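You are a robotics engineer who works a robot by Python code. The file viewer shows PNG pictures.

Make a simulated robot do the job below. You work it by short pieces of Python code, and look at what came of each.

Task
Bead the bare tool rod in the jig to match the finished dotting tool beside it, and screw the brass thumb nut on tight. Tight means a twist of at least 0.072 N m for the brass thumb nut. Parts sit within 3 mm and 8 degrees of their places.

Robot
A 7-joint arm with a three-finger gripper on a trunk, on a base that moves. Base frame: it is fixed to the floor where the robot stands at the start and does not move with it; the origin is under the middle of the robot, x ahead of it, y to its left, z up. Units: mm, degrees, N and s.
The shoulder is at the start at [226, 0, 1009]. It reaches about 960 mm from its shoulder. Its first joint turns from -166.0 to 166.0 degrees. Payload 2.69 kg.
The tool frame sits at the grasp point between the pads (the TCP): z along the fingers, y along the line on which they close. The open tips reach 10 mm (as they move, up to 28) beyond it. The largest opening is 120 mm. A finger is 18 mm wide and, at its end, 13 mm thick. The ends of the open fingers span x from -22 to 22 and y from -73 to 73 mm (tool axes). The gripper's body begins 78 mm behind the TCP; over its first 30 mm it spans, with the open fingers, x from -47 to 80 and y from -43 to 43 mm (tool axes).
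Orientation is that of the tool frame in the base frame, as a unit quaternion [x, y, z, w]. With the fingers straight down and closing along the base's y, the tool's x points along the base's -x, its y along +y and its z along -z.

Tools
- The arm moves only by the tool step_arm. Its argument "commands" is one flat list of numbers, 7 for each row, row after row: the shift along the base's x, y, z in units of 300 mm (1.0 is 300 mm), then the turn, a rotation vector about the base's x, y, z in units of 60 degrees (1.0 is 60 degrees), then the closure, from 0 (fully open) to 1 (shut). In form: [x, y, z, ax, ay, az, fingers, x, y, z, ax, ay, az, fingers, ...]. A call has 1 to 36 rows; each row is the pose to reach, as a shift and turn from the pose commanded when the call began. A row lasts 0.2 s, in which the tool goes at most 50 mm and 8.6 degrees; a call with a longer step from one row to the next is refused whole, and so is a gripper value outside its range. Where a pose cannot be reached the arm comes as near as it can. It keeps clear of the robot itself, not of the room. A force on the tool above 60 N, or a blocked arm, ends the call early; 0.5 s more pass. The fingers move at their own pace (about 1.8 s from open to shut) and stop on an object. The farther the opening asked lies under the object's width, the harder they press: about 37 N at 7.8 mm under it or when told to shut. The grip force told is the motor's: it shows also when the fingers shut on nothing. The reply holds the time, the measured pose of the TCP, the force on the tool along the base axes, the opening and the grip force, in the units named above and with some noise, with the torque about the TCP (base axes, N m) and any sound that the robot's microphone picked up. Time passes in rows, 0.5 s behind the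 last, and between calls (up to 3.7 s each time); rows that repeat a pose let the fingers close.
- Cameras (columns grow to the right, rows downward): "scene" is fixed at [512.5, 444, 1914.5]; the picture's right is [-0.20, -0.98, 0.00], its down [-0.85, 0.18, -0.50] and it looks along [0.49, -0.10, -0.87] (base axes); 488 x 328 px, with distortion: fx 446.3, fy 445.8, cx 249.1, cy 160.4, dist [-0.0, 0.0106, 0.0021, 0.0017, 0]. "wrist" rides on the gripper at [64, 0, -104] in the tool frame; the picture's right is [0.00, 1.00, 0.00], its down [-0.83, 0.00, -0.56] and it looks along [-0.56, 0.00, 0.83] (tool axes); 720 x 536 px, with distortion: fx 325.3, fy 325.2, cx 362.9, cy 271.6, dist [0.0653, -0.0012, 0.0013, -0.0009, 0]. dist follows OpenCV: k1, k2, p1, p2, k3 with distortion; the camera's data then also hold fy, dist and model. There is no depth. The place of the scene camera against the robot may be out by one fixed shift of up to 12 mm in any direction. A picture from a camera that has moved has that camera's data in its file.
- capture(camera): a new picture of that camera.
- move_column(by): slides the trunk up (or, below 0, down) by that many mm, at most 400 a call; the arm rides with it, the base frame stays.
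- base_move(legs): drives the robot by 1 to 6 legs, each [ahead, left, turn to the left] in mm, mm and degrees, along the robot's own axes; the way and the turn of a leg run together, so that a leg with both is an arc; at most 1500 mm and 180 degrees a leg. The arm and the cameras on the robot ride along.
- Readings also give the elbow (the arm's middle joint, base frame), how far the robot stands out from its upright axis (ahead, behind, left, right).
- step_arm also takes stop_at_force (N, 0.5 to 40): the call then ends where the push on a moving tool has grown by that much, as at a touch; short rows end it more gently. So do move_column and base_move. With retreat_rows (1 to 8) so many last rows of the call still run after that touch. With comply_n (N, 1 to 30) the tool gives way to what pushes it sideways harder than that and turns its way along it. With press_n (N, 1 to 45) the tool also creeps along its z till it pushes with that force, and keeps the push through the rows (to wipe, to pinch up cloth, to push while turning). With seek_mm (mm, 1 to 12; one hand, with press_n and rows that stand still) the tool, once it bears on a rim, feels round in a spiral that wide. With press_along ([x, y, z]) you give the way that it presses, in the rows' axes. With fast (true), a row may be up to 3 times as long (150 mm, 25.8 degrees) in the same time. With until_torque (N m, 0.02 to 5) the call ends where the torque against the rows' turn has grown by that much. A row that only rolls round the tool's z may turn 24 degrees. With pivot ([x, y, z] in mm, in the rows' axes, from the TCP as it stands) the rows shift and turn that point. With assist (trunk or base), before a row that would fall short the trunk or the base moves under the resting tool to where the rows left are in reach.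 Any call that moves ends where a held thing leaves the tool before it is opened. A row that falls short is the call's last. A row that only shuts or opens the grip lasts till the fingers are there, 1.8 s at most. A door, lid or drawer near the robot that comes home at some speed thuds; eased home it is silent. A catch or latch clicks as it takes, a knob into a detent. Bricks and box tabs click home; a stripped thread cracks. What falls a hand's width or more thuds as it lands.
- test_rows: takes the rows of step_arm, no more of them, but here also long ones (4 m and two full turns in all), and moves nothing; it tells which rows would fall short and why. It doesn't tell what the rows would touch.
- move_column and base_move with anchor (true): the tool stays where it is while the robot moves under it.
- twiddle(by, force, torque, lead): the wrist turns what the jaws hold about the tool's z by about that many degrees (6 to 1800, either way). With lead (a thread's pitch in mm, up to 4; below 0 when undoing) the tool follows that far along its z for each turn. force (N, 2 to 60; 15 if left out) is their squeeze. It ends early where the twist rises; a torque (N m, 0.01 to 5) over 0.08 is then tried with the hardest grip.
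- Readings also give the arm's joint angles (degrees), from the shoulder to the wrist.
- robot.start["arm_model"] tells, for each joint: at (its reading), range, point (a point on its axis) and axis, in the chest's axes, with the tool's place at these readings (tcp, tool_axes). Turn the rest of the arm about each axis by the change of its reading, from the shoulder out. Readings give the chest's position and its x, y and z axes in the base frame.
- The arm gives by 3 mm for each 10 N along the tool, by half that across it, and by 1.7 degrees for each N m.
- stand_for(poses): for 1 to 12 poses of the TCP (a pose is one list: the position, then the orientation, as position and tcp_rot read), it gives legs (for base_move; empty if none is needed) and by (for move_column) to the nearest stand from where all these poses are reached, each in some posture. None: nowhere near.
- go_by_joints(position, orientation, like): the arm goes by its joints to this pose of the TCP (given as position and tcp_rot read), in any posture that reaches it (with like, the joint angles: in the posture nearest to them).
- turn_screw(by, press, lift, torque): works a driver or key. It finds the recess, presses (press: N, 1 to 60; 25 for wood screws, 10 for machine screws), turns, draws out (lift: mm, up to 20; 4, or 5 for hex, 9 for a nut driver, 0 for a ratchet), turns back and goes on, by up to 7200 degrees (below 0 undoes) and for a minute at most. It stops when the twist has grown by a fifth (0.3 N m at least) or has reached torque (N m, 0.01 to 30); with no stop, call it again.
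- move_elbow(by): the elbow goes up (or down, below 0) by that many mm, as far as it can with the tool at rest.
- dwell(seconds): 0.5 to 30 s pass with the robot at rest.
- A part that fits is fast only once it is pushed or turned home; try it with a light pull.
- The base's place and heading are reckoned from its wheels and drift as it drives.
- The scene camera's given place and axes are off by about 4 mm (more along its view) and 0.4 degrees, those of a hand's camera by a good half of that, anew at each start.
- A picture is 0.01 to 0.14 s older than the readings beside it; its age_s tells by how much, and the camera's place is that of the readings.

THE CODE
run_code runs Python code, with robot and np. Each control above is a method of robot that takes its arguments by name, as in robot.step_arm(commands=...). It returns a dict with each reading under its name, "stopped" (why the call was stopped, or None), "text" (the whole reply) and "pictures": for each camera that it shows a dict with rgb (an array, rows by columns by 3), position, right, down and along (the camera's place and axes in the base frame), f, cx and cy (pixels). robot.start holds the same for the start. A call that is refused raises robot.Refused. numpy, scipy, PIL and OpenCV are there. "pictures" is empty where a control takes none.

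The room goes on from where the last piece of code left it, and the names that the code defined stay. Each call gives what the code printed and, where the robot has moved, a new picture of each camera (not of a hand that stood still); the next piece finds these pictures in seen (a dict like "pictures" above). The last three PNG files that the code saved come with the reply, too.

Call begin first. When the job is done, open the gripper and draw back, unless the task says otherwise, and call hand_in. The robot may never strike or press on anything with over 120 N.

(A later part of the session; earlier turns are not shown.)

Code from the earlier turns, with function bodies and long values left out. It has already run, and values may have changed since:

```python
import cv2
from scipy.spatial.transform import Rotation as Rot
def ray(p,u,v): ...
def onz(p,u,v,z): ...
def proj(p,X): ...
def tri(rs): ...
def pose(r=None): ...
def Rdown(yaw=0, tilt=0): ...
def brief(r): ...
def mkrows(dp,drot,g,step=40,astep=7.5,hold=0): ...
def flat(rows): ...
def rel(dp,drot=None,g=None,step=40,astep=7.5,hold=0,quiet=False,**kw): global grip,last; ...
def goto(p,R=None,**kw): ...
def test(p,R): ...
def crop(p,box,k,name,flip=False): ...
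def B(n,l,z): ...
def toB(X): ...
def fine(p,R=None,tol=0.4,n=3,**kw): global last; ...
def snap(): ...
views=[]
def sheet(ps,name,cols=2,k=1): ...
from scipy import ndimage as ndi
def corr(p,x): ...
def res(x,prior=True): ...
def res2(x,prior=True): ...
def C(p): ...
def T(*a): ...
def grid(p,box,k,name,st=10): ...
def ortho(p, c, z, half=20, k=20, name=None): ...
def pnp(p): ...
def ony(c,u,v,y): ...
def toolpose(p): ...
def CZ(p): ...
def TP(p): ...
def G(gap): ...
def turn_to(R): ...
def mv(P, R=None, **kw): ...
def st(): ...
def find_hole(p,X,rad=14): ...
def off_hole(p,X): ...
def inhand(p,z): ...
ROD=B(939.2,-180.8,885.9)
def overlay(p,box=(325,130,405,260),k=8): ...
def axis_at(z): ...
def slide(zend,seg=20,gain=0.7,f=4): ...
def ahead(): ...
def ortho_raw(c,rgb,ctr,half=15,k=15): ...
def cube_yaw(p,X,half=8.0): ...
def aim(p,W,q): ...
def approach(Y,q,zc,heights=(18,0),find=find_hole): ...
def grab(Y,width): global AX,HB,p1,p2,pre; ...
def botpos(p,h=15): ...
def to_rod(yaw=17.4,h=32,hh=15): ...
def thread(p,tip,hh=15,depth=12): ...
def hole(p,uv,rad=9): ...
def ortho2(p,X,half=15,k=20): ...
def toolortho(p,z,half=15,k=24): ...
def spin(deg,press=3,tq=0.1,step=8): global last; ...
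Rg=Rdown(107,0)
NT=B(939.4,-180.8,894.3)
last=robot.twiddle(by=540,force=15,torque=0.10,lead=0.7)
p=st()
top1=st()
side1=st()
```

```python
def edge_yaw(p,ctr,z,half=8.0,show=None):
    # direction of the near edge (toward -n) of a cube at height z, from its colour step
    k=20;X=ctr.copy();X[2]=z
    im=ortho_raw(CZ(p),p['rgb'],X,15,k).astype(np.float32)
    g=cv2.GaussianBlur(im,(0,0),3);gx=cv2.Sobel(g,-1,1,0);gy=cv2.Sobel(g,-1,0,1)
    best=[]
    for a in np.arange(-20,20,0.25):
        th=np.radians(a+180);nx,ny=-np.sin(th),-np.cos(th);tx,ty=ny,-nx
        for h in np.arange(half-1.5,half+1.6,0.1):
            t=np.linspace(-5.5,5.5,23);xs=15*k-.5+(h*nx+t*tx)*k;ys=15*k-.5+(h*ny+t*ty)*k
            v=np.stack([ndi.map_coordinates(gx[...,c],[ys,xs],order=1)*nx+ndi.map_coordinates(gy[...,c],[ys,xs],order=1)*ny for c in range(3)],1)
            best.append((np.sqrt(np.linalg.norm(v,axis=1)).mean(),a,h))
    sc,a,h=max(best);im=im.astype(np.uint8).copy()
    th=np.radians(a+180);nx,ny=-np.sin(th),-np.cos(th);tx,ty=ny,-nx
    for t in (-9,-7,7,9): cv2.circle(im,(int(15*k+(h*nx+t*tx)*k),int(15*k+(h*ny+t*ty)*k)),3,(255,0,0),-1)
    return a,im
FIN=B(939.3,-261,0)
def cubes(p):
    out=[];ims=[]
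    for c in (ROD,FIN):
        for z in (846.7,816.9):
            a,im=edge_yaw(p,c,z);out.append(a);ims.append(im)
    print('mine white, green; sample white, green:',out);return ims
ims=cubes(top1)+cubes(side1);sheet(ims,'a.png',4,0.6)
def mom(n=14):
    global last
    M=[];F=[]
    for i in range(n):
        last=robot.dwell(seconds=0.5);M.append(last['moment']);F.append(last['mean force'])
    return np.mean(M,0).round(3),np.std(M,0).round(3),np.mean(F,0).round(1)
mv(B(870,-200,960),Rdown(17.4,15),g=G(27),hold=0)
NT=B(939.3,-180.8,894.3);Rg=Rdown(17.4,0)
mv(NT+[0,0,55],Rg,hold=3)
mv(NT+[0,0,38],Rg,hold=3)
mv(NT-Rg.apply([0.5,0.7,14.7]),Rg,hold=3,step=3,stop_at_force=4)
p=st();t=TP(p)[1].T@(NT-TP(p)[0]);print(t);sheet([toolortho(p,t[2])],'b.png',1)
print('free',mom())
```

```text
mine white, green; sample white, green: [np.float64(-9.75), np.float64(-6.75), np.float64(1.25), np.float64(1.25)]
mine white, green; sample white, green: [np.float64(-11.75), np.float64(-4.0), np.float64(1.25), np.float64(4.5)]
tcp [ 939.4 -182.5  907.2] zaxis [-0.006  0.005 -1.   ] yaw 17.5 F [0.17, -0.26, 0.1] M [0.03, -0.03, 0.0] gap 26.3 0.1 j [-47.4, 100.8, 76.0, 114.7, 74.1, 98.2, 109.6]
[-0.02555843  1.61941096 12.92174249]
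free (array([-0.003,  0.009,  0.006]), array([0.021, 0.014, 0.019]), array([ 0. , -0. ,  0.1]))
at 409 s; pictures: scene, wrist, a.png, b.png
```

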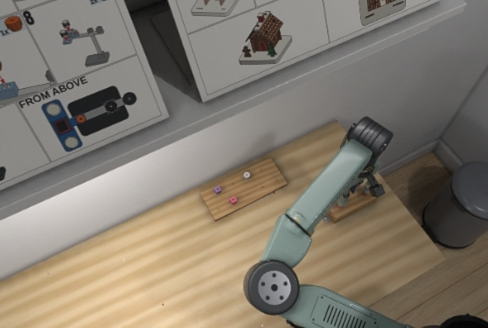

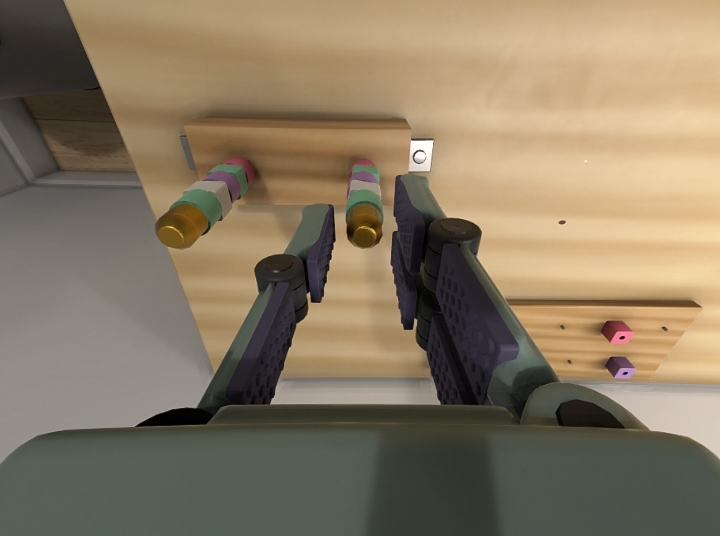

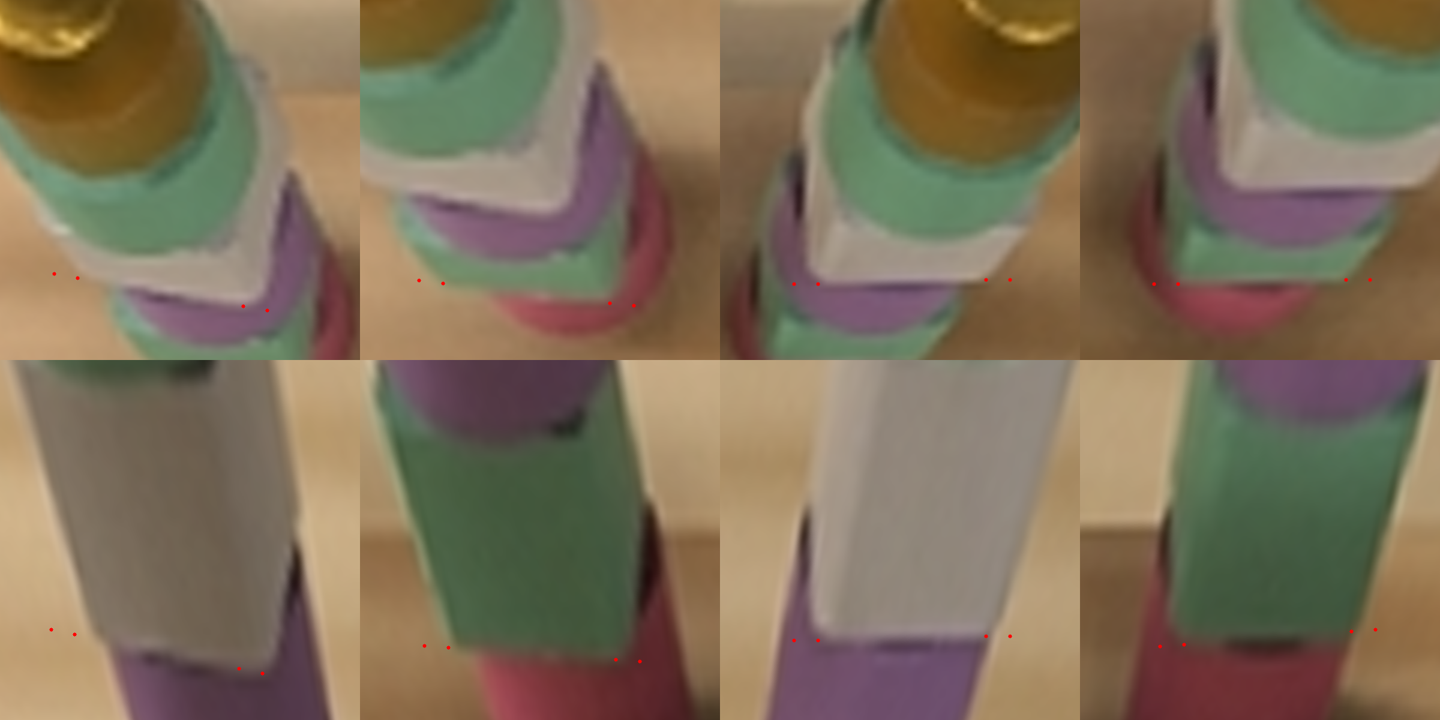

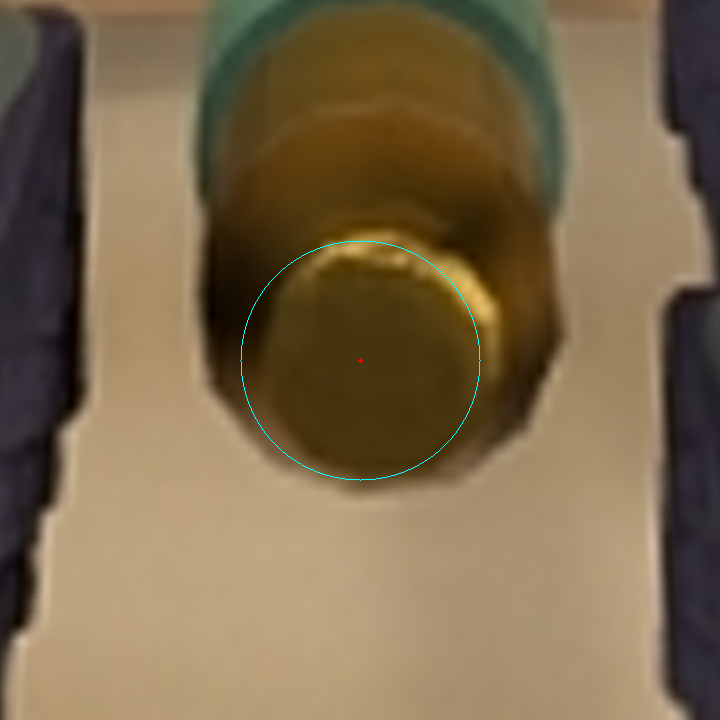

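```python
rel([0,0,1.5],hold=2,quiet=True)
rel([0,0,0],g=G(9),hold=3,quiet=True)
p=st();print('gripped',mom(10))
def roll(deg):
    global last
    rel([0,0,0],Rot.from_euler('z',deg,degrees=True),astep=0.75,hold=2,quiet=True)
    if last['stopped']: print(last['stopped'])
def mycubes(p):
    return [float(edge_yaw(p,ROD,z)[0]) for z in (846.7,816.9)]
tot=0
for i in range(8):
    roll(-1.5);tot-=1.5
    m=mom(12);p=snap();print(tot,m[0],m[2],'j7',last['joint angles'][6],mycubes(p),[l for l in last['text'].split('\n') if 'sound' in l])
    if abs(m[0][2])>0.085: break
```

```text
tcp [ 938.4 -181.6  909.2] zaxis [-0.     0.003 -1.   ] yaw 17.2 F [-0.09, 0.13, 0.17] M [0.03, 0.0, -0.02] gap 14.8 19.4 j [-47.4, 100.9, 75.8, 114.8, 74.1, 98.2, 109.8]
gripped (array([-0.006,  0.001,  0.006]), array([0.015, 0.016, 0.018]), array([ 0.1,  0. , -0. ]))
-1.5 [-0.017 -0.016  0.003] [ 0.2 -0.   0. ] j7 111.1 [-9.0, -3.5] []
-3.0 [-0.011 -0.002  0.003] [ 0.3 -0.1  0. ] j7 112.7 [-10.75, -5.0] []
-4.5 [-0.012 -0.009  0.029] [ 0.1 -0.   0.1] j7 114.1 [-10.75, -5.0] []
-6.0 [-0.017 -0.012  0.02 ] [-0.  -0.1  0.1] j7 115.7 [-10.75, -6.0] []
-7.5 [-0.024 -0.034  0.029] [ 0.4 -0.3 -0. ] j7 116.8 [-12.0, -5.5] []
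-9.0 [ 0.008 -0.002  0.017] [0.1 0.1 0.1] j7 118.4 [-12.5, -6.0] []
-10.5 [ 0.002 -0.008  0.025] [ 0.2 -0.   0.1] j7 120.0 [-13.25, -7.25] []
-12.0 [-0.029 -0.073  0.022] [ 0.9 -0.3  0.2] j7 121.8 [-14.0, -5.25] []
at 472 s; pictures: scene, wrist
```

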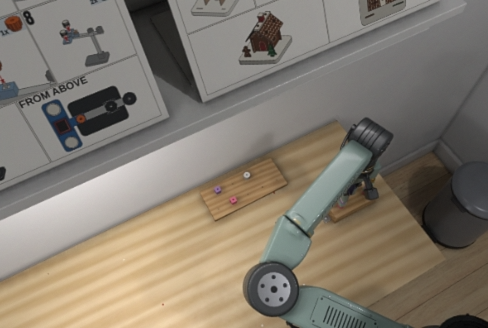

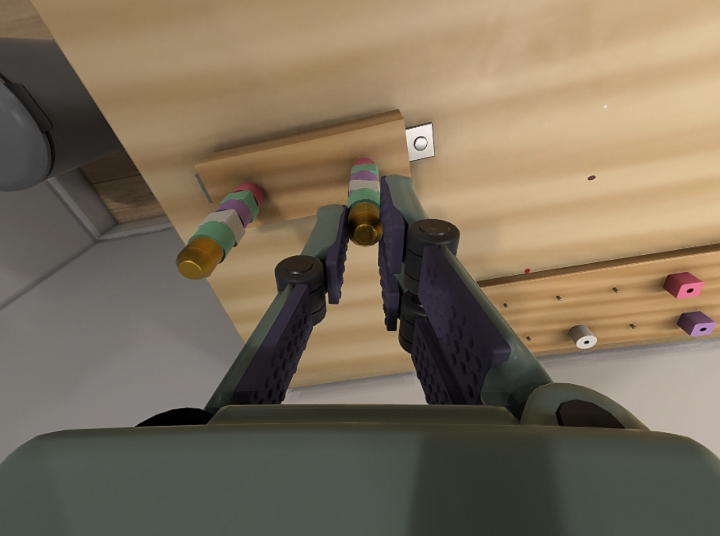

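```python
print(len(views))
vs=views[-9:]
print([np.round(np.degrees(np.arctan2(TP(v)[1][1,1],TP(v)[1][0,1]))-90,1) for v in vs])
def enh(im,g=0.7): return (255*(im/255.)**g).astype(np.uint8)
sheet([enh(np.array(grid(v,(340,155,390,250),9,None))) for v in (vs[0],vs[3],vs[6],vs[8])],'a.png',4)
```

```text
227
[np.float64(17.2), np.float64(15.8), np.float64(14.2), np.float64(12.8), np.float64(11.2), np.float64(10.0), np.float64(8.4), np.float64(6.7), np.float64(5.2)]
at 472 s; pictures: a.png
```

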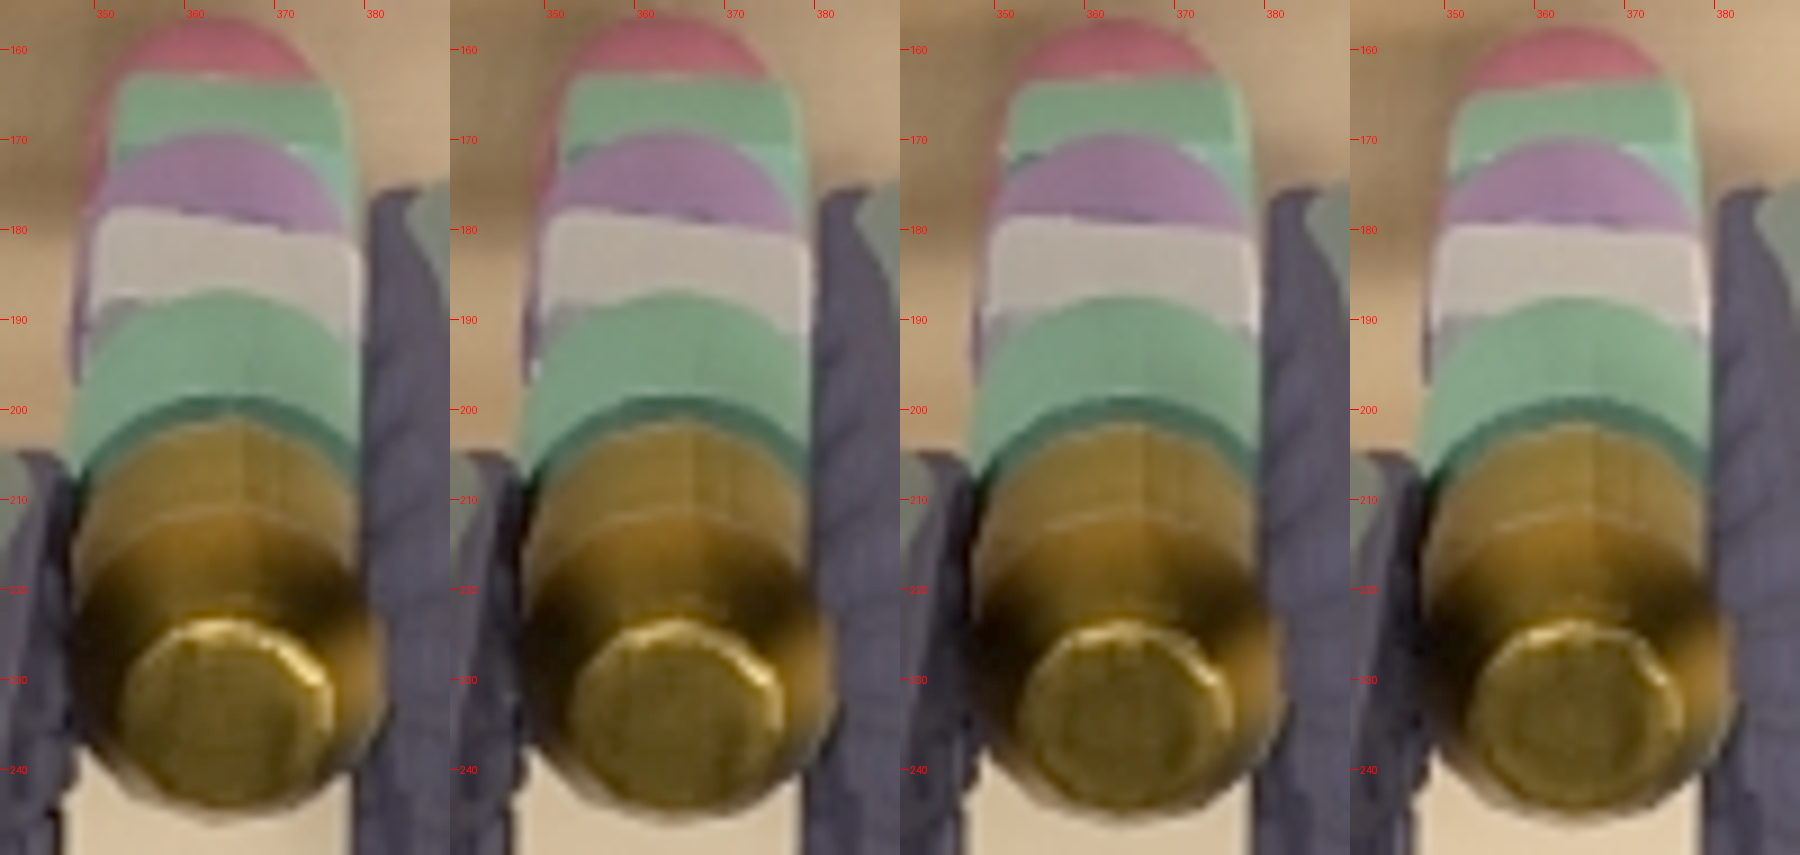

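```python
rel([0,0,0],g=1.0,hold=2,quiet=True);p0=st()
r=rel([0,0,0],Rot.from_euler('z',-16,degrees=True),astep=1.5,until_torque=0.09,quiet=True);print(r['text'])
Ms=[r['moment']]
for i in range(6):
    last=robot.dwell(seconds=0.5);Ms.append(last['moment'])
print(np.array(Ms)[:,2])
p=st();print(mycubes(p))
sheet([enh(np.array(grid(v,(340,155,390,250),9,None))) for v in (p0,p)],'a.png',2)
```

```text
tcp [ 938.1 -180.7  910.7] zaxis [-0.002 -0.    -1.   ] yaw 5.2 F [0.71, -0.4, 0.26] M [-0.02, -0.04, 0.0] gap 14.4 36.5 j [-47.7, 101.0, 75.9, 114.9, 73.9, 97.9, 121.9]
clock: 474.3
position: [950.6, 101.1, 910.6]
tcp_rot: [-0.006, 1.0, -0.001, -0.001]
force: [2.0, 0.1, -0.2]
moment: [0.02, 0.04, 0.06]
finger_gap: 14.4
gripper_force: 37.3
joint angles: [-47.5, 100.6, 75.7, 114.7, 74.1, 98.4, 126.4]
elbow: [712.2, 364.5, 1083.5]
joints allow a turn about the tool's z of: [40.0, -300.0]
trunk travel left (down, up): [-586.0, 27.0]
robot x, y, heading: [311.4, -7.5, 16.9]
stands out: [693.0, 306.0, 306.0, 306.0]
chest position: [430.6, 32.1, 1008.6]
chest axes: [[0.9572, 0.2895, 0.0], [-0.2895, 0.9572, 0.0], [0.0, 0.0, 1.0]]
stopped in row 4: the torque grew by the amount asked; the commanded pose is now the measured one
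[0.06 0.03 0.08 0.06 0.02 0.05 0.06]
tcp [ 938.7 -181.5  910.1] zaxis [-0.004  0.001 -1.   ] yaw 0.6 F [0.22, 0.0, 0.22] M [0.0, 0.06, 0.06] gap 14.4 36.7 j [-47.5, 100.5, 75.7, 114.8, 74.1, 98.4, 126.4]
[-17.0, -7.0]
at 477 s; pictures: scene, wrist, a.png
```

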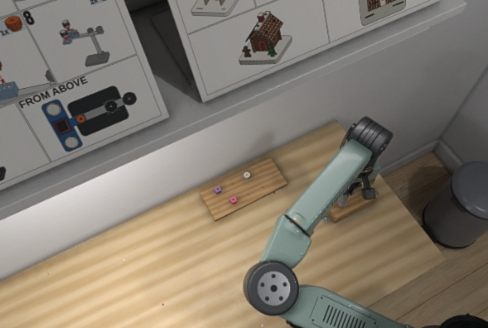

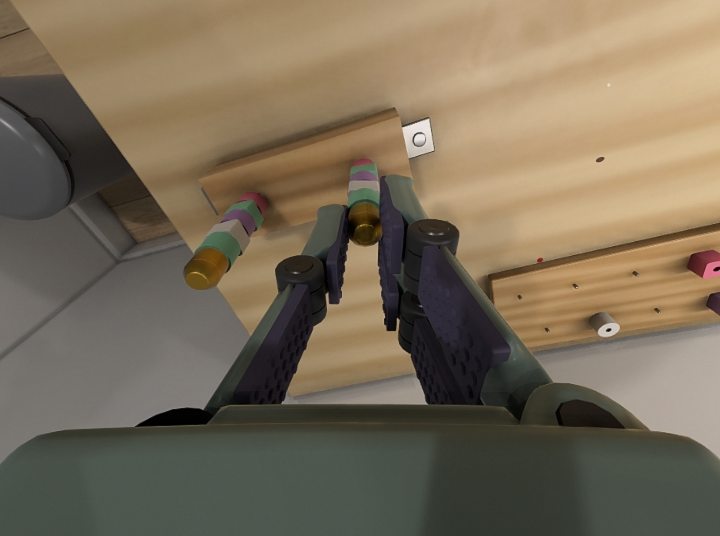

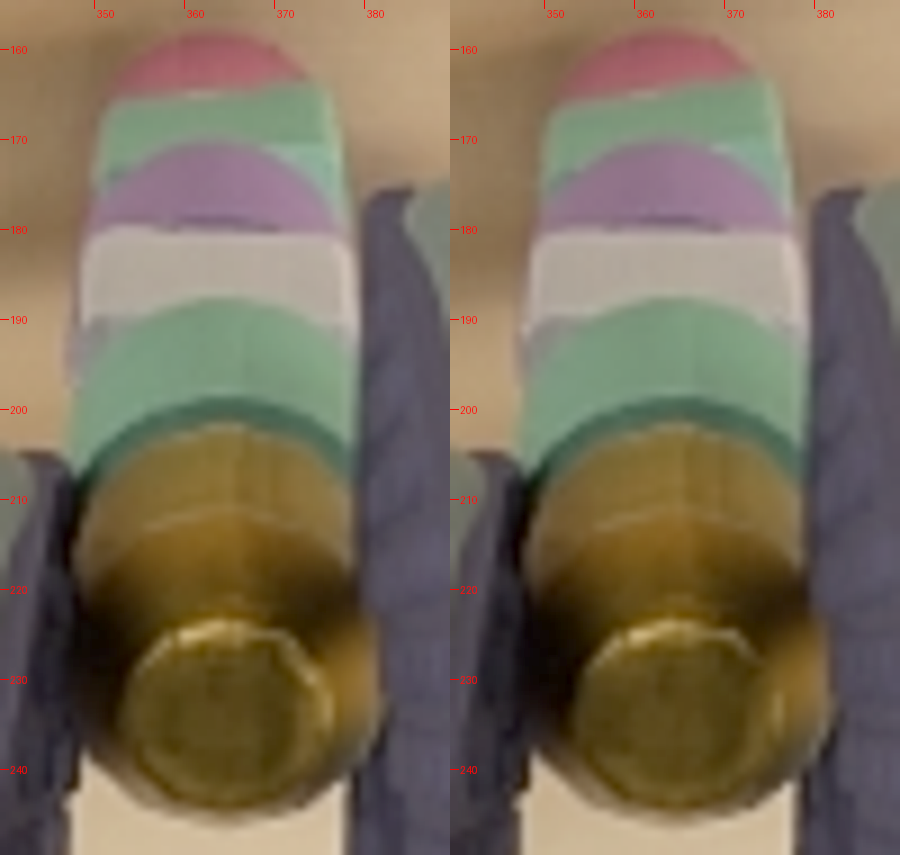

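```python
tot=0
for i in range(7):
    r=rel([0,0,0],Rot.from_euler('z',1.5,degrees=True),astep=0.75,hold=1,quiet=True);tot+=1.5
    m0=r['moment'][2];m=mom(6);p=snap();print(tot,m0,m[0],m[2],'j7',last['joint angles'][6],mycubes(p))
    if m[0][2]<-0.022: break
```

```text
1.5 0.01 [ 0.008  0.    -0.002] [ 0.1 -0.   0.1] j7 125.0 [-15.5, -4.5]
3.0 -0.01 [-0.    -0.012  0.008] [0.1 0.1 0.2] j7 123.5 [-14.0, -3.75]
4.5 -0.01 [-0.023 -0.013  0.015] [ 0.2 -0.4 -0. ] j7 122.3 [-12.75, -1.5]
6.0 -0.04 [-0.022  0.02   0.002] [-0.  -0.1  0. ] j7 120.6 [-10.0, -0.75]
7.5 -0.01 [ 0.002  0.007 -0.018] [ 0.  -0.2  0.1] j7 119.4 [-9.75, -0.5]
9.0 -0.03 [ 0.013 -0.002 -0.015] [ 0.1 -0.  -0.1] j7 118.2 [-9.0, 1.75]
10.5 -0.07 [ 0.15  -0.02  -0.025] [ 0.4  1.3 -0. ] j7 116.3 [-7.25, 2.25]
at 503 s; pictures: scene, wrist
```

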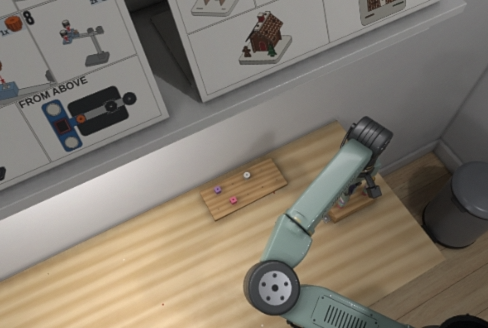

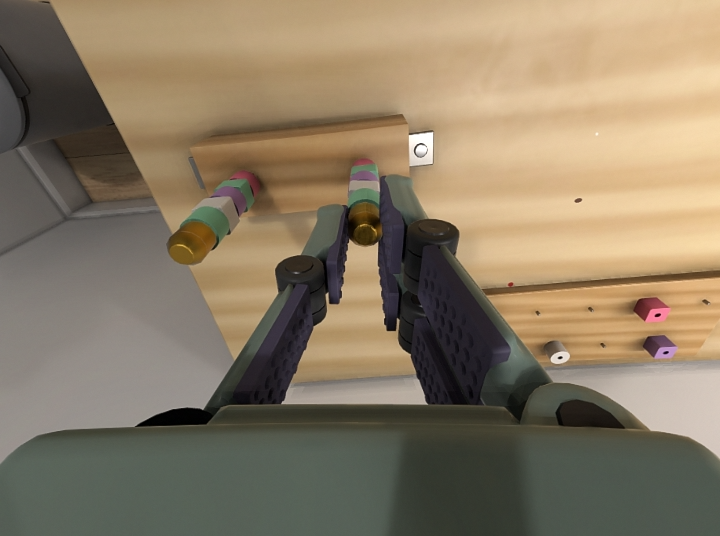

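```python
rel([0,0,0],Rot.from_euler('z',-1.0,degrees=True),hold=1,quiet=True)
rel([0,0,0],g=G(28),hold=3,quiet=True)
p=st();print(mycubes(p))
Rg=Rdown(17.4,0)
mv(NT-Rg.apply([0.5,0.7,14.7]),Rg,hold=3);pn0=st();print(mycubes(pn0))
mv(B(939.0,-180.8,851)-Rg.apply([0.5,0.7,29.5]),Rg,hold=3,step=3,stop_at_force=3)
p=st();print(mycubes(p))
sheet([enh(np.array(grid(v,(325,155,405,300),6,None))) for v in (pn0,p)],'a.png',2)
```

```text
tcp [ 938.4 -181.7  909. ] zaxis [-0.002 -0.001 -1.   ] yaw 10.1 F [0.05, 0.01, 0.07] M [0.04, 0.0, -0.03] gap 27.4 0.0 j [-47.8, 101.5, 76.2, 114.9, 73.6, 97.4, 117.1]
[-7.75, -0.25]
tcp [ 939.1 -181.1  908.8] zaxis [-0.003  0.    -1.   ] yaw 17.5 F [0.06, -0.21, -0.25] M [0.0, 0.01, 0.0] gap 27.4 0.1 j [-47.9, 102.2, 76.7, 114.6, 73.2, 96.7, 110.3]
[-7.25, -0.5]
tcp [ 940.1 -182.4  881.8] zaxis [-0.001  0.001 -1.   ] yaw 17.4 F [-0.04, -0.19, -0.12] M [0.01, -0.02, 0.01] gap 27.4 0.2 j [-48.0, 100.2, 79.6, 116.1, 76.1, 94.7, 109.7]
[-8.75, 1.0]
at 509 s; pictures: scene, wrist, a.png
```

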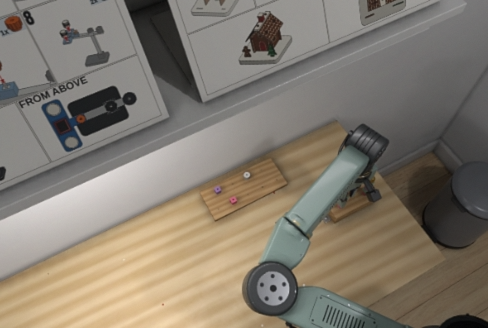

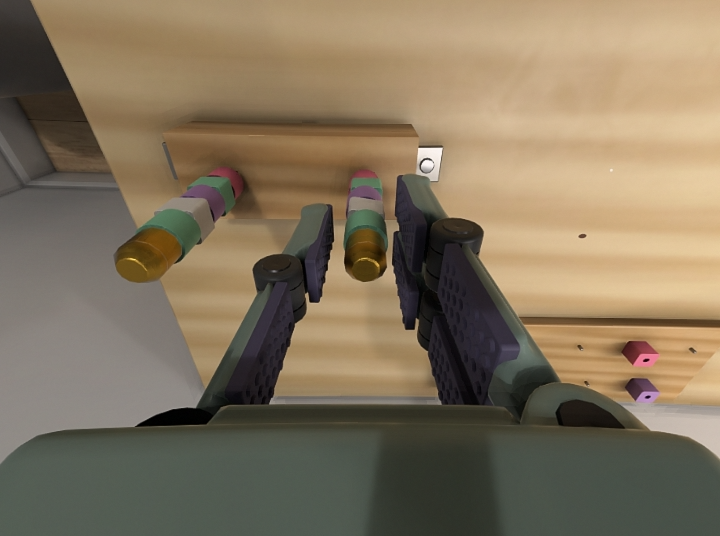

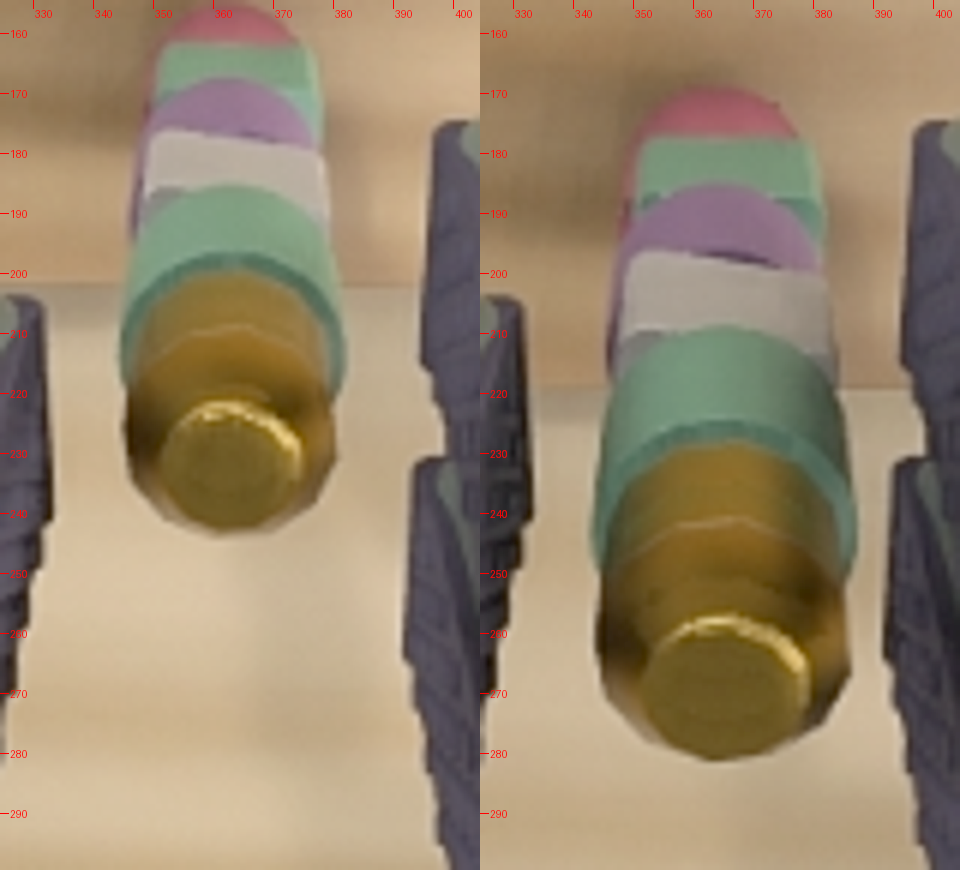

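```python
rel([0,0,0],g=G(12.5),hold=3,quiet=True);pg=[st()];print(mycubes(pg[0]))
tot=0
for i in range(4):
    r=rel([0,0,0],Rot.from_euler('z',3,degrees=True),astep=0.75,quiet=True,until_torque=0.12);tot+=3
    m0=r['moment'];s_=r['stopped'];m=mom(3);p=snap();pg.append(p);c=mycubes(p);print(tot,m0,m[0],m[2],'j7',last['joint angles'][6],c,s_)
    if s_ or c[0]>4 or c[1]>7: break
sheet([enh(np.array(grid(v,(335,160,395,290),6,None))) for v in pg],'a.png',5)
```

```text
tcp [ 940.1 -182.4  881.6] zaxis [-0.001  0.001 -1.   ] yaw 17.3 F [-0.17, 0.17, -0.02] M [-0.01, 0.04, -0.02] gap 17.1 19.4 j [-48.0, 100.2, 79.6, 116.1, 76.1, 94.7, 109.8]
[-3.0, 2.75]
3 [-0.01, -0.04, -0.06] [ 0.01   0.003 -0.02 ] [-0.  0.  0.] j7 106.9 [0.25, 4.25] None
6 [-0.05, 0.01, -0.07] [-0.027  0.023 -0.027] [-0.2 -0.1 -0.3] j7 103.8 [3.0, 9.0] None
at 516 s; pictures: scene, wrist, a.png
```

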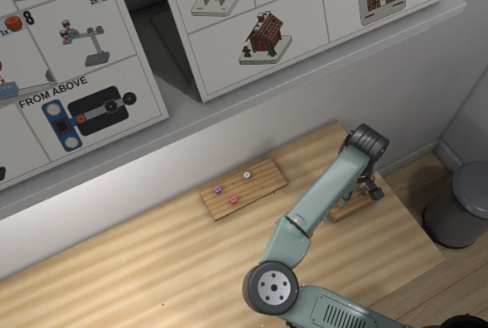

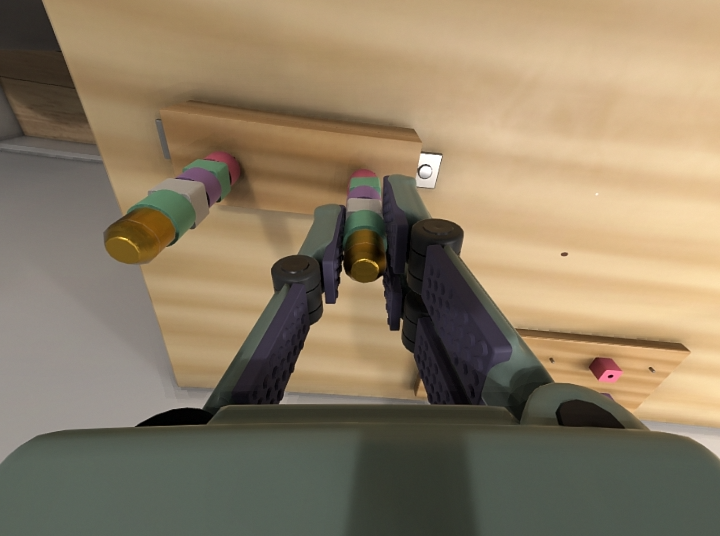

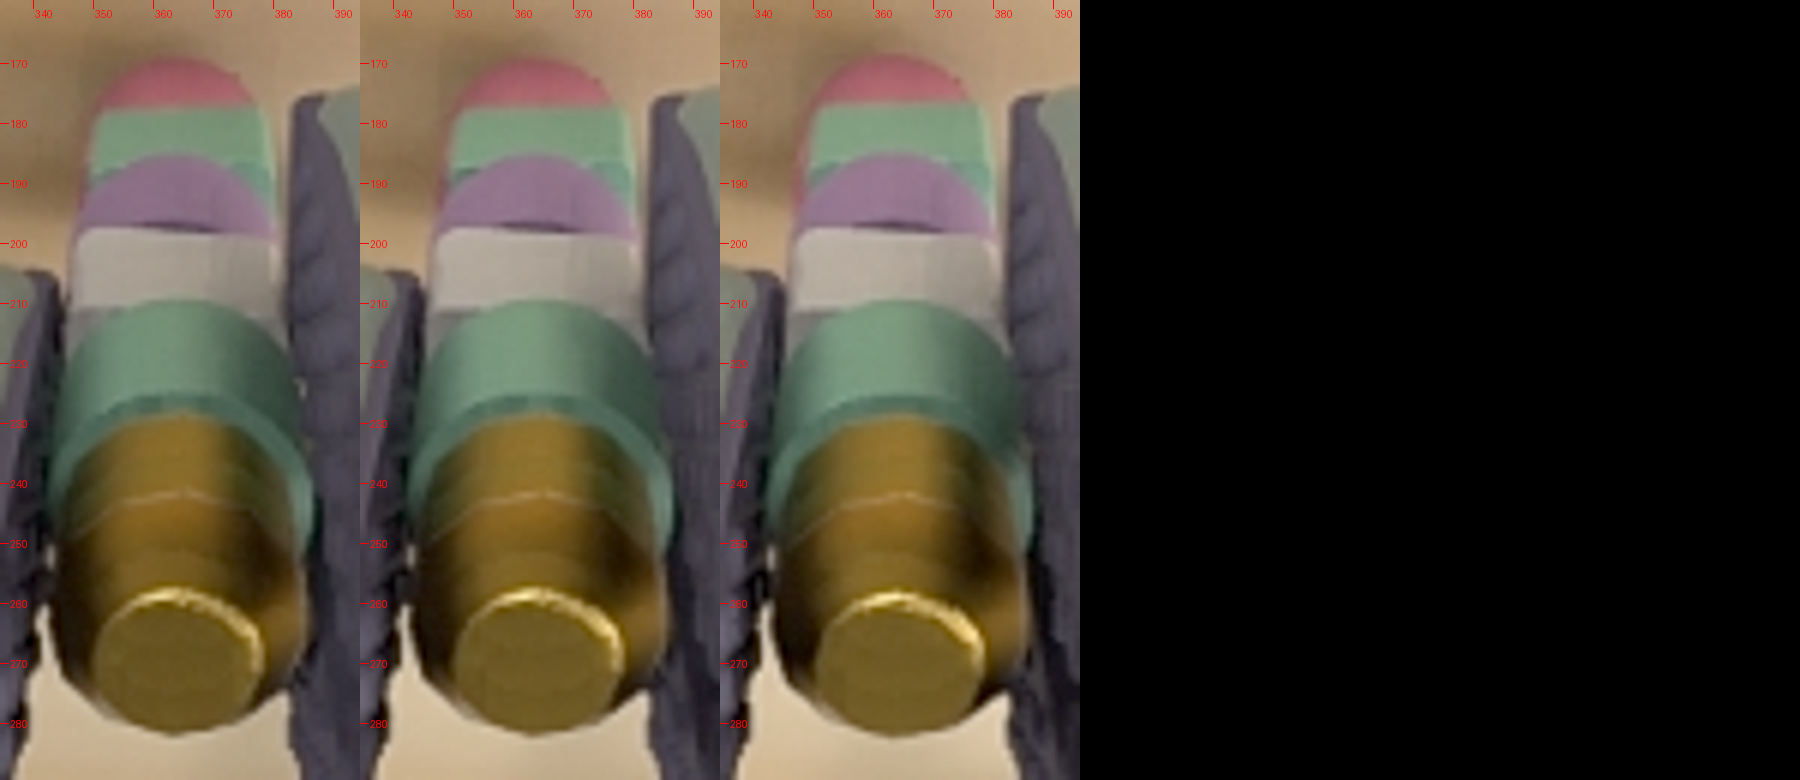

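```python
rel([0,0,0],g=G(28),hold=3,quiet=True);p=st();print('released',mycubes(p))
Rg=Rdown(32,0)
mv(NT-Rg.apply([0.5,0.7,14.7]),Rg,hold=3,step=5,stop_at_force=4)
p=st();t=TP(p)[1].T@(NT-TP(p)[0]);print(t,mycubes(p))
if np.linalg.norm(t-[0.5,0.7,14.7])>1.2:
    mv(NT-Rg.apply([0.5,0.7,14.7]),hold=3);p=st();print(TP(p)[1].T@(NT-TP(p)[0]))
rel([0,0,0],g=1.0,hold=3,quiet=True);pa=st();print('gripped',mycubes(pa))
r=rel([0,0,0],Rot.from_euler('z',-40,degrees=True),astep=1.5,until_torque=0.11,quiet=True);print(r['text'])
pb=st();print(mycubes(pb));print(mom(6))
sheet([enh(np.array(grid(v,(340,155,390,250),9,None))) for v in (pa,pb)],'a.png',2)
```

```text
tcp [ 940.2 -182.7  881.1] zaxis [ 0.001  0.003 -1.   ] yaw 23.4 F [0.14, 0.09, -0.06] M [0.03, 0.03, -0.02] gap 28.0 0.1 j [-47.9, 100.9, 80.0, 116.2, 75.9, 94.2, 103.8]
released [3.0, 7.75]
tcp [ 940.2 -180.6  909.7] zaxis [ 0.002  0.001 -1.   ] yaw 32.0 F [-0.41, 0.37, 0.24] M [-0.01, 0.02, -0.01] gap 28.0 0.1 j [-48.3, 103.5, 77.5, 114.8, 72.6, 95.4, 96.0]
[ 0.95012986  0.04825358 15.43693328] [4.75, 7.5]
tcp [ 939.4 -180.1  909. ] zaxis [-0.001 -0.002 -1.   ] yaw 31.9 F [0.35, -0.41, 0.06] M [0.01, -0.07, -0.05] gap 15.1 36.2 j [-48.4, 103.4, 77.5, 114.8, 72.5, 95.4, 96.2]
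gripped [3.75, 8.75]
clock: 527.5
position: [950.6, 103.0, 908.1]
tcp_rot: [-0.034, 0.999, -0.003, 0.001]
force: [-0.3, -1.4, 0.2]
moment: [-0.01, -0.03, 0.04]
finger_gap: 14.3
gripper_force: 36.4
joint angles: [-47.8, 100.3, 75.6, 114.8, 74.4, 98.1, 123.6]
elbow: [707.9, 365.9, 1081.9]
joints allow a turn about the tool's z of: [50.0, -300.0]
trunk travel left (down, up): [-586.0, 27.0]
robot x, y, heading: [311.4, -7.5, 16.9]
stands out: [694.0, 306.0, 306.0, 306.0]
chest position: [431.1, 31.7, 1008.9]
chest axes: [[0.9572, 0.2895, 0.0], [-0.2895, 0.9572, 0.0], [0.0, 0.0, 1.0]]
stopped in row 20: the torque grew by the amount asked; the commanded pose is now the measured one
tcp [ 939.9 -180.4  908.9] zaxis [ 0.001 -0.007 -1.   ] yaw 3.9 F [-0.3, -1.4, 0.2] M [-0.01, -0.03, 0.04] gap 14.3 36.4 j [-47.8, 100.3, 75.6, 114.8, 74.4, 98.1, 123.6]
[-9.25, -2.75]
(array([ 0.008, -0.003,  0.028]), array([0.016, 0.012, 0.027]), array([-0.1, -0.2,  0. ]))
at 531 s; pictures: scene, wrist, a.png
```

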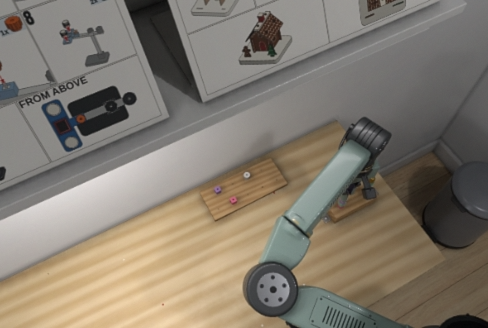

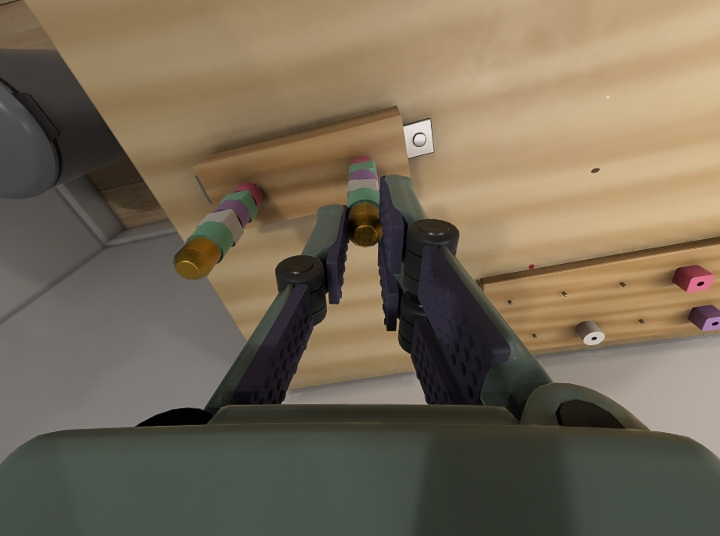

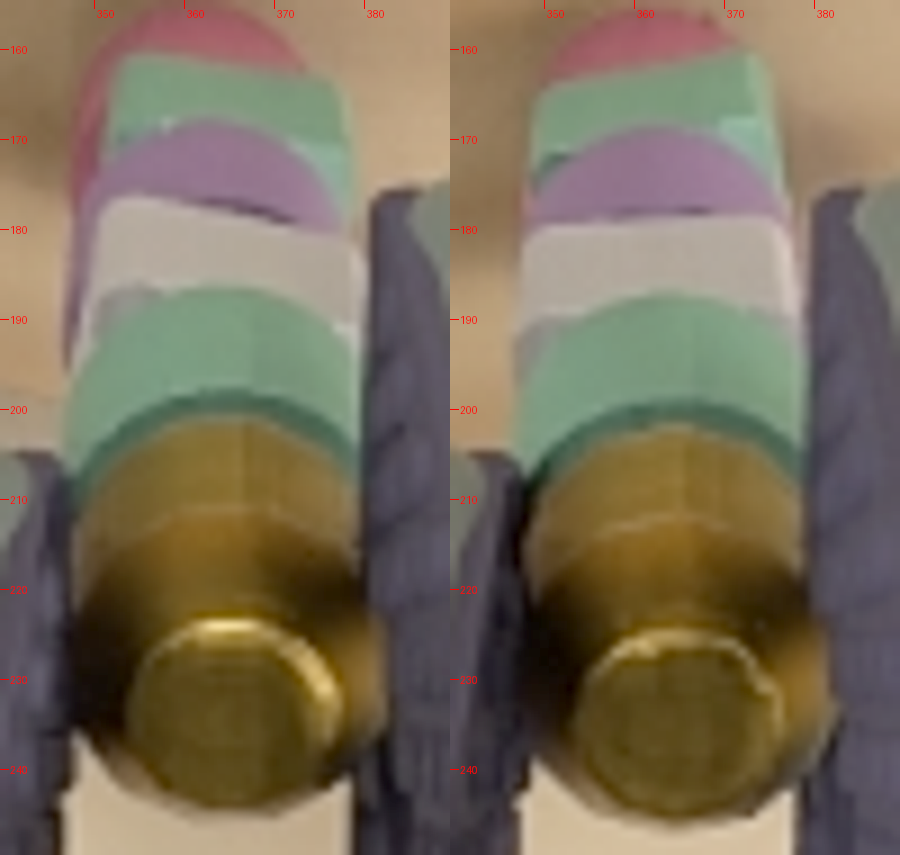

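```python
rel([0,0,0],Rot.from_euler('z',2,degrees=True),astep=1,hold=2,quiet=True)
print('zero',mom(10));pa=st();print(mycubes(pa))
r=rel([0,0,0],Rot.from_euler('z',-24,degrees=True),astep=1.0,until_torque=0.11,quiet=True);print(r['text'].split('\n')[-1],r['moment'],[l for l in r['text'].split('\n') if 'sound' in l or 'heard' in l])
pb=st();print(mycubes(pb));print(mom(6))
sheet([enh(np.array(grid(v,(340,155,390,250),9,None))) for v in (pa,pb)],'a.png',2)
```

```text
zero (array([ 0.   , -0.006, -0.014]), array([0.022, 0.018, 0.008]), array([-0. , -0.1,  2.6]))
tcp [ 939.6 -179.7  908.9] zaxis [ 0.002 -0.007 -1.   ] yaw 5.8 F [-0.19, -0.18, 2.47] M [0.04, 0.01, -0.01] gap 14.3 36.5 j [-47.9, 100.5, 75.7, 114.8, 74.3, 97.9, 121.6]
[-7.0, -0.25]
stopped in row 11: the torque grew by the amount asked; the commanded pose is now the measured one [0.03, 0.03, 0.08] []
tcp [ 939.1 -180.2  909.7] zaxis [ 0.003 -0.011 -1.   ] yaw -3.3 F [0.4, -0.6, 0.7] M [0.03, 0.03, 0.08] gap 14.3 37.3 j [-47.7, 99.5, 75.1, 114.9, 74.9, 98.7, 130.4]
[-13.75, -3.0]
(array([0.017, 0.008, 0.037]), array([0.021, 0.013, 0.007]), array([-0.1, -0.1, -0.1]))
at 544 s; pictures: scene, wrist, a.png
```

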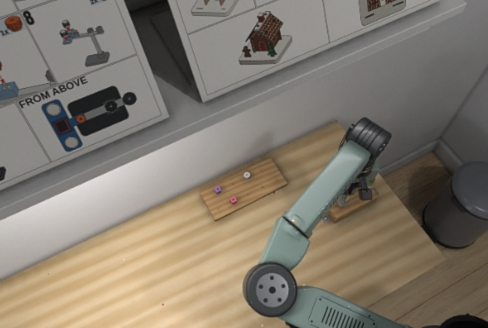

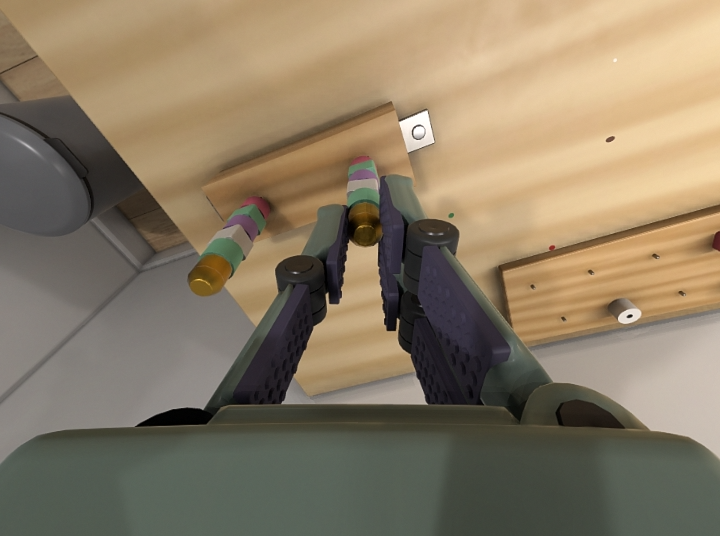

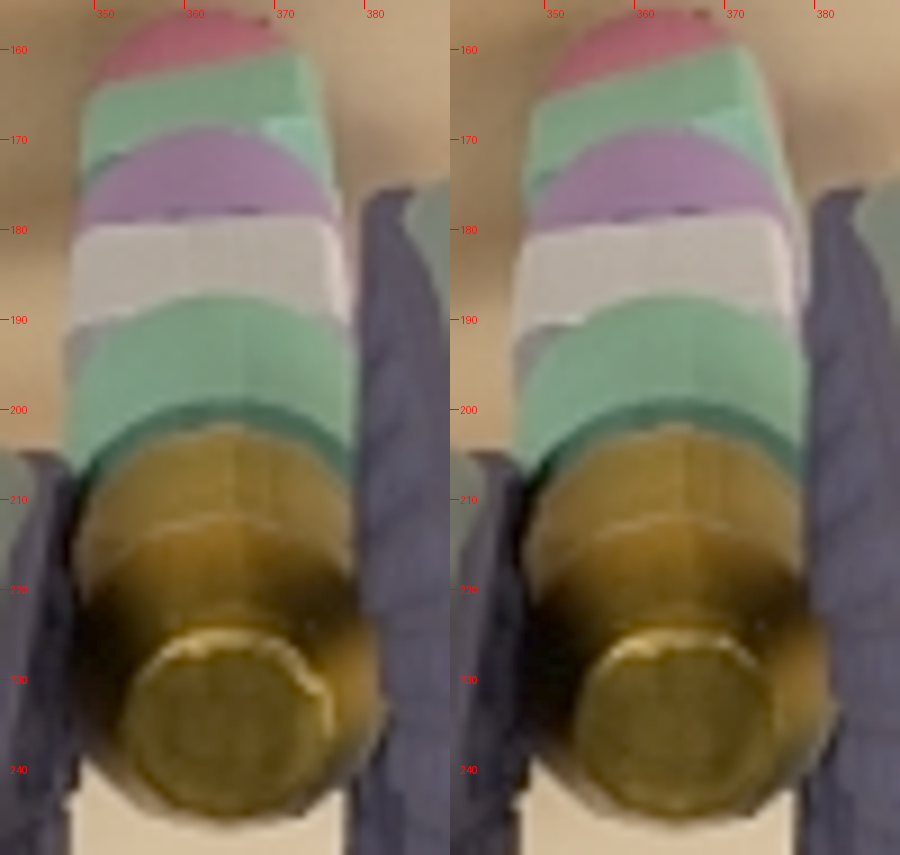

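```python
rel([0,0,0],g=G(28),hold=3,quiet=True);p=st();c=mycubes(p);print('released',c)
def meas(n=3):
    return np.median([mycubes(snap()) for i in range(n)],0)
def nut_angle(p,ctr=None,z=889.5):
    X=(NT if ctr is None else ctr).copy();X[2]=z;k=20
    im=ortho_raw(CZ(p),p['rgb'],X,12,k);return im
log=[]
def squeeze(relyaw,ztip=851,g=10):
    Rg=Rdown(17+relyaw,0);tg=B(939.0,-180.8,ztip)-Rg.apply([0.5,0.7,29.5])
    mv(tg,Rg,hold=3,step=3,stop_at_force=3)
    p=snap();e=TP(p)[0]-tg
    if np.linalg.norm(e)>1.3: mv(tg,hold=3)
    a=st();c0=mycubes(a)
    rel([0,0,0],g=G(g),hold=4,quiet=True);b=st();c1=mycubes(b)
    rel([0,0,0],g=G(27),hold=3,quiet=True);c=snap();c2=mycubes(c)
    print('hand',relyaw,'before',c0,'held',c1,'after',c2);log.append((a,b,c))
    return a,c
a,c=squeeze(-5)
a2,c2=squeeze(0.5)
sheet([enh(np.array(grid(v,(335,160,395,290),7,None))) for v in (a,c,a2,c2)],'a.png',4)
```

```text
tcp [ 939.2 -180.2  909.7] zaxis [ 0.003 -0.012 -1.   ] yaw -3.4 F [0.02, 0.04, -0.07] M [0.02, -0.01, -0.02] gap 27.6 0.0 j [-47.7, 99.5, 75.1, 114.9, 74.9, 98.7, 130.5]
released [-12.75, -1.5]
tcp [ 940.  -181.4  879.6] zaxis [-0.001  0.003 -1.   ] yaw 12.1 F [0.09, 0.17, 0.08] M [0.02, 0.0, 0.0] gap 27.6 0.0 j [-47.7, 99.2, 79.3, 116.2, 77.0, 95.7, 114.8]
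tcp [ 939.9 -181.5  879.5] zaxis [-0.001  0.003 -1.   ] yaw 12.0 F [0.01, -0.45, 0.0] M [-0.03, -0.03, -0.08] gap 17.2 25.8 j [-47.7, 99.2, 79.3, 116.2, 77.0, 95.6, 114.9]
hand -5 before [-13.75, -3.0] held [-6.0, 4.25] after [-5.75, 4.25]
tcp [ 940.4 -182.   881.2] zaxis [-0.001  0.002 -1.   ] yaw 17.7 F [0.09, -0.22, -0.52] M [0.03, -0.01, 0.0] gap 26.7 0.0 j [-47.8, 99.7, 79.4, 116.1, 76.6, 95.3, 109.3]
tcp [ 940.3 -182.1  881. ] zaxis [-0.001  0.002 -1.   ] yaw 17.6 F [-0.34, -0.2, 0.06] M [-0.01, 0.04, -0.03] gap 17.4 30.5 j [-47.8, 99.7, 79.4, 116.1, 76.6, 95.3, 109.4]
hand 0.5 before [-7.25, 4.5] held [-1.75, 7.5] after [-2.5, 7.0]
at 555 s; pictures: scene, wrist, a.png
```

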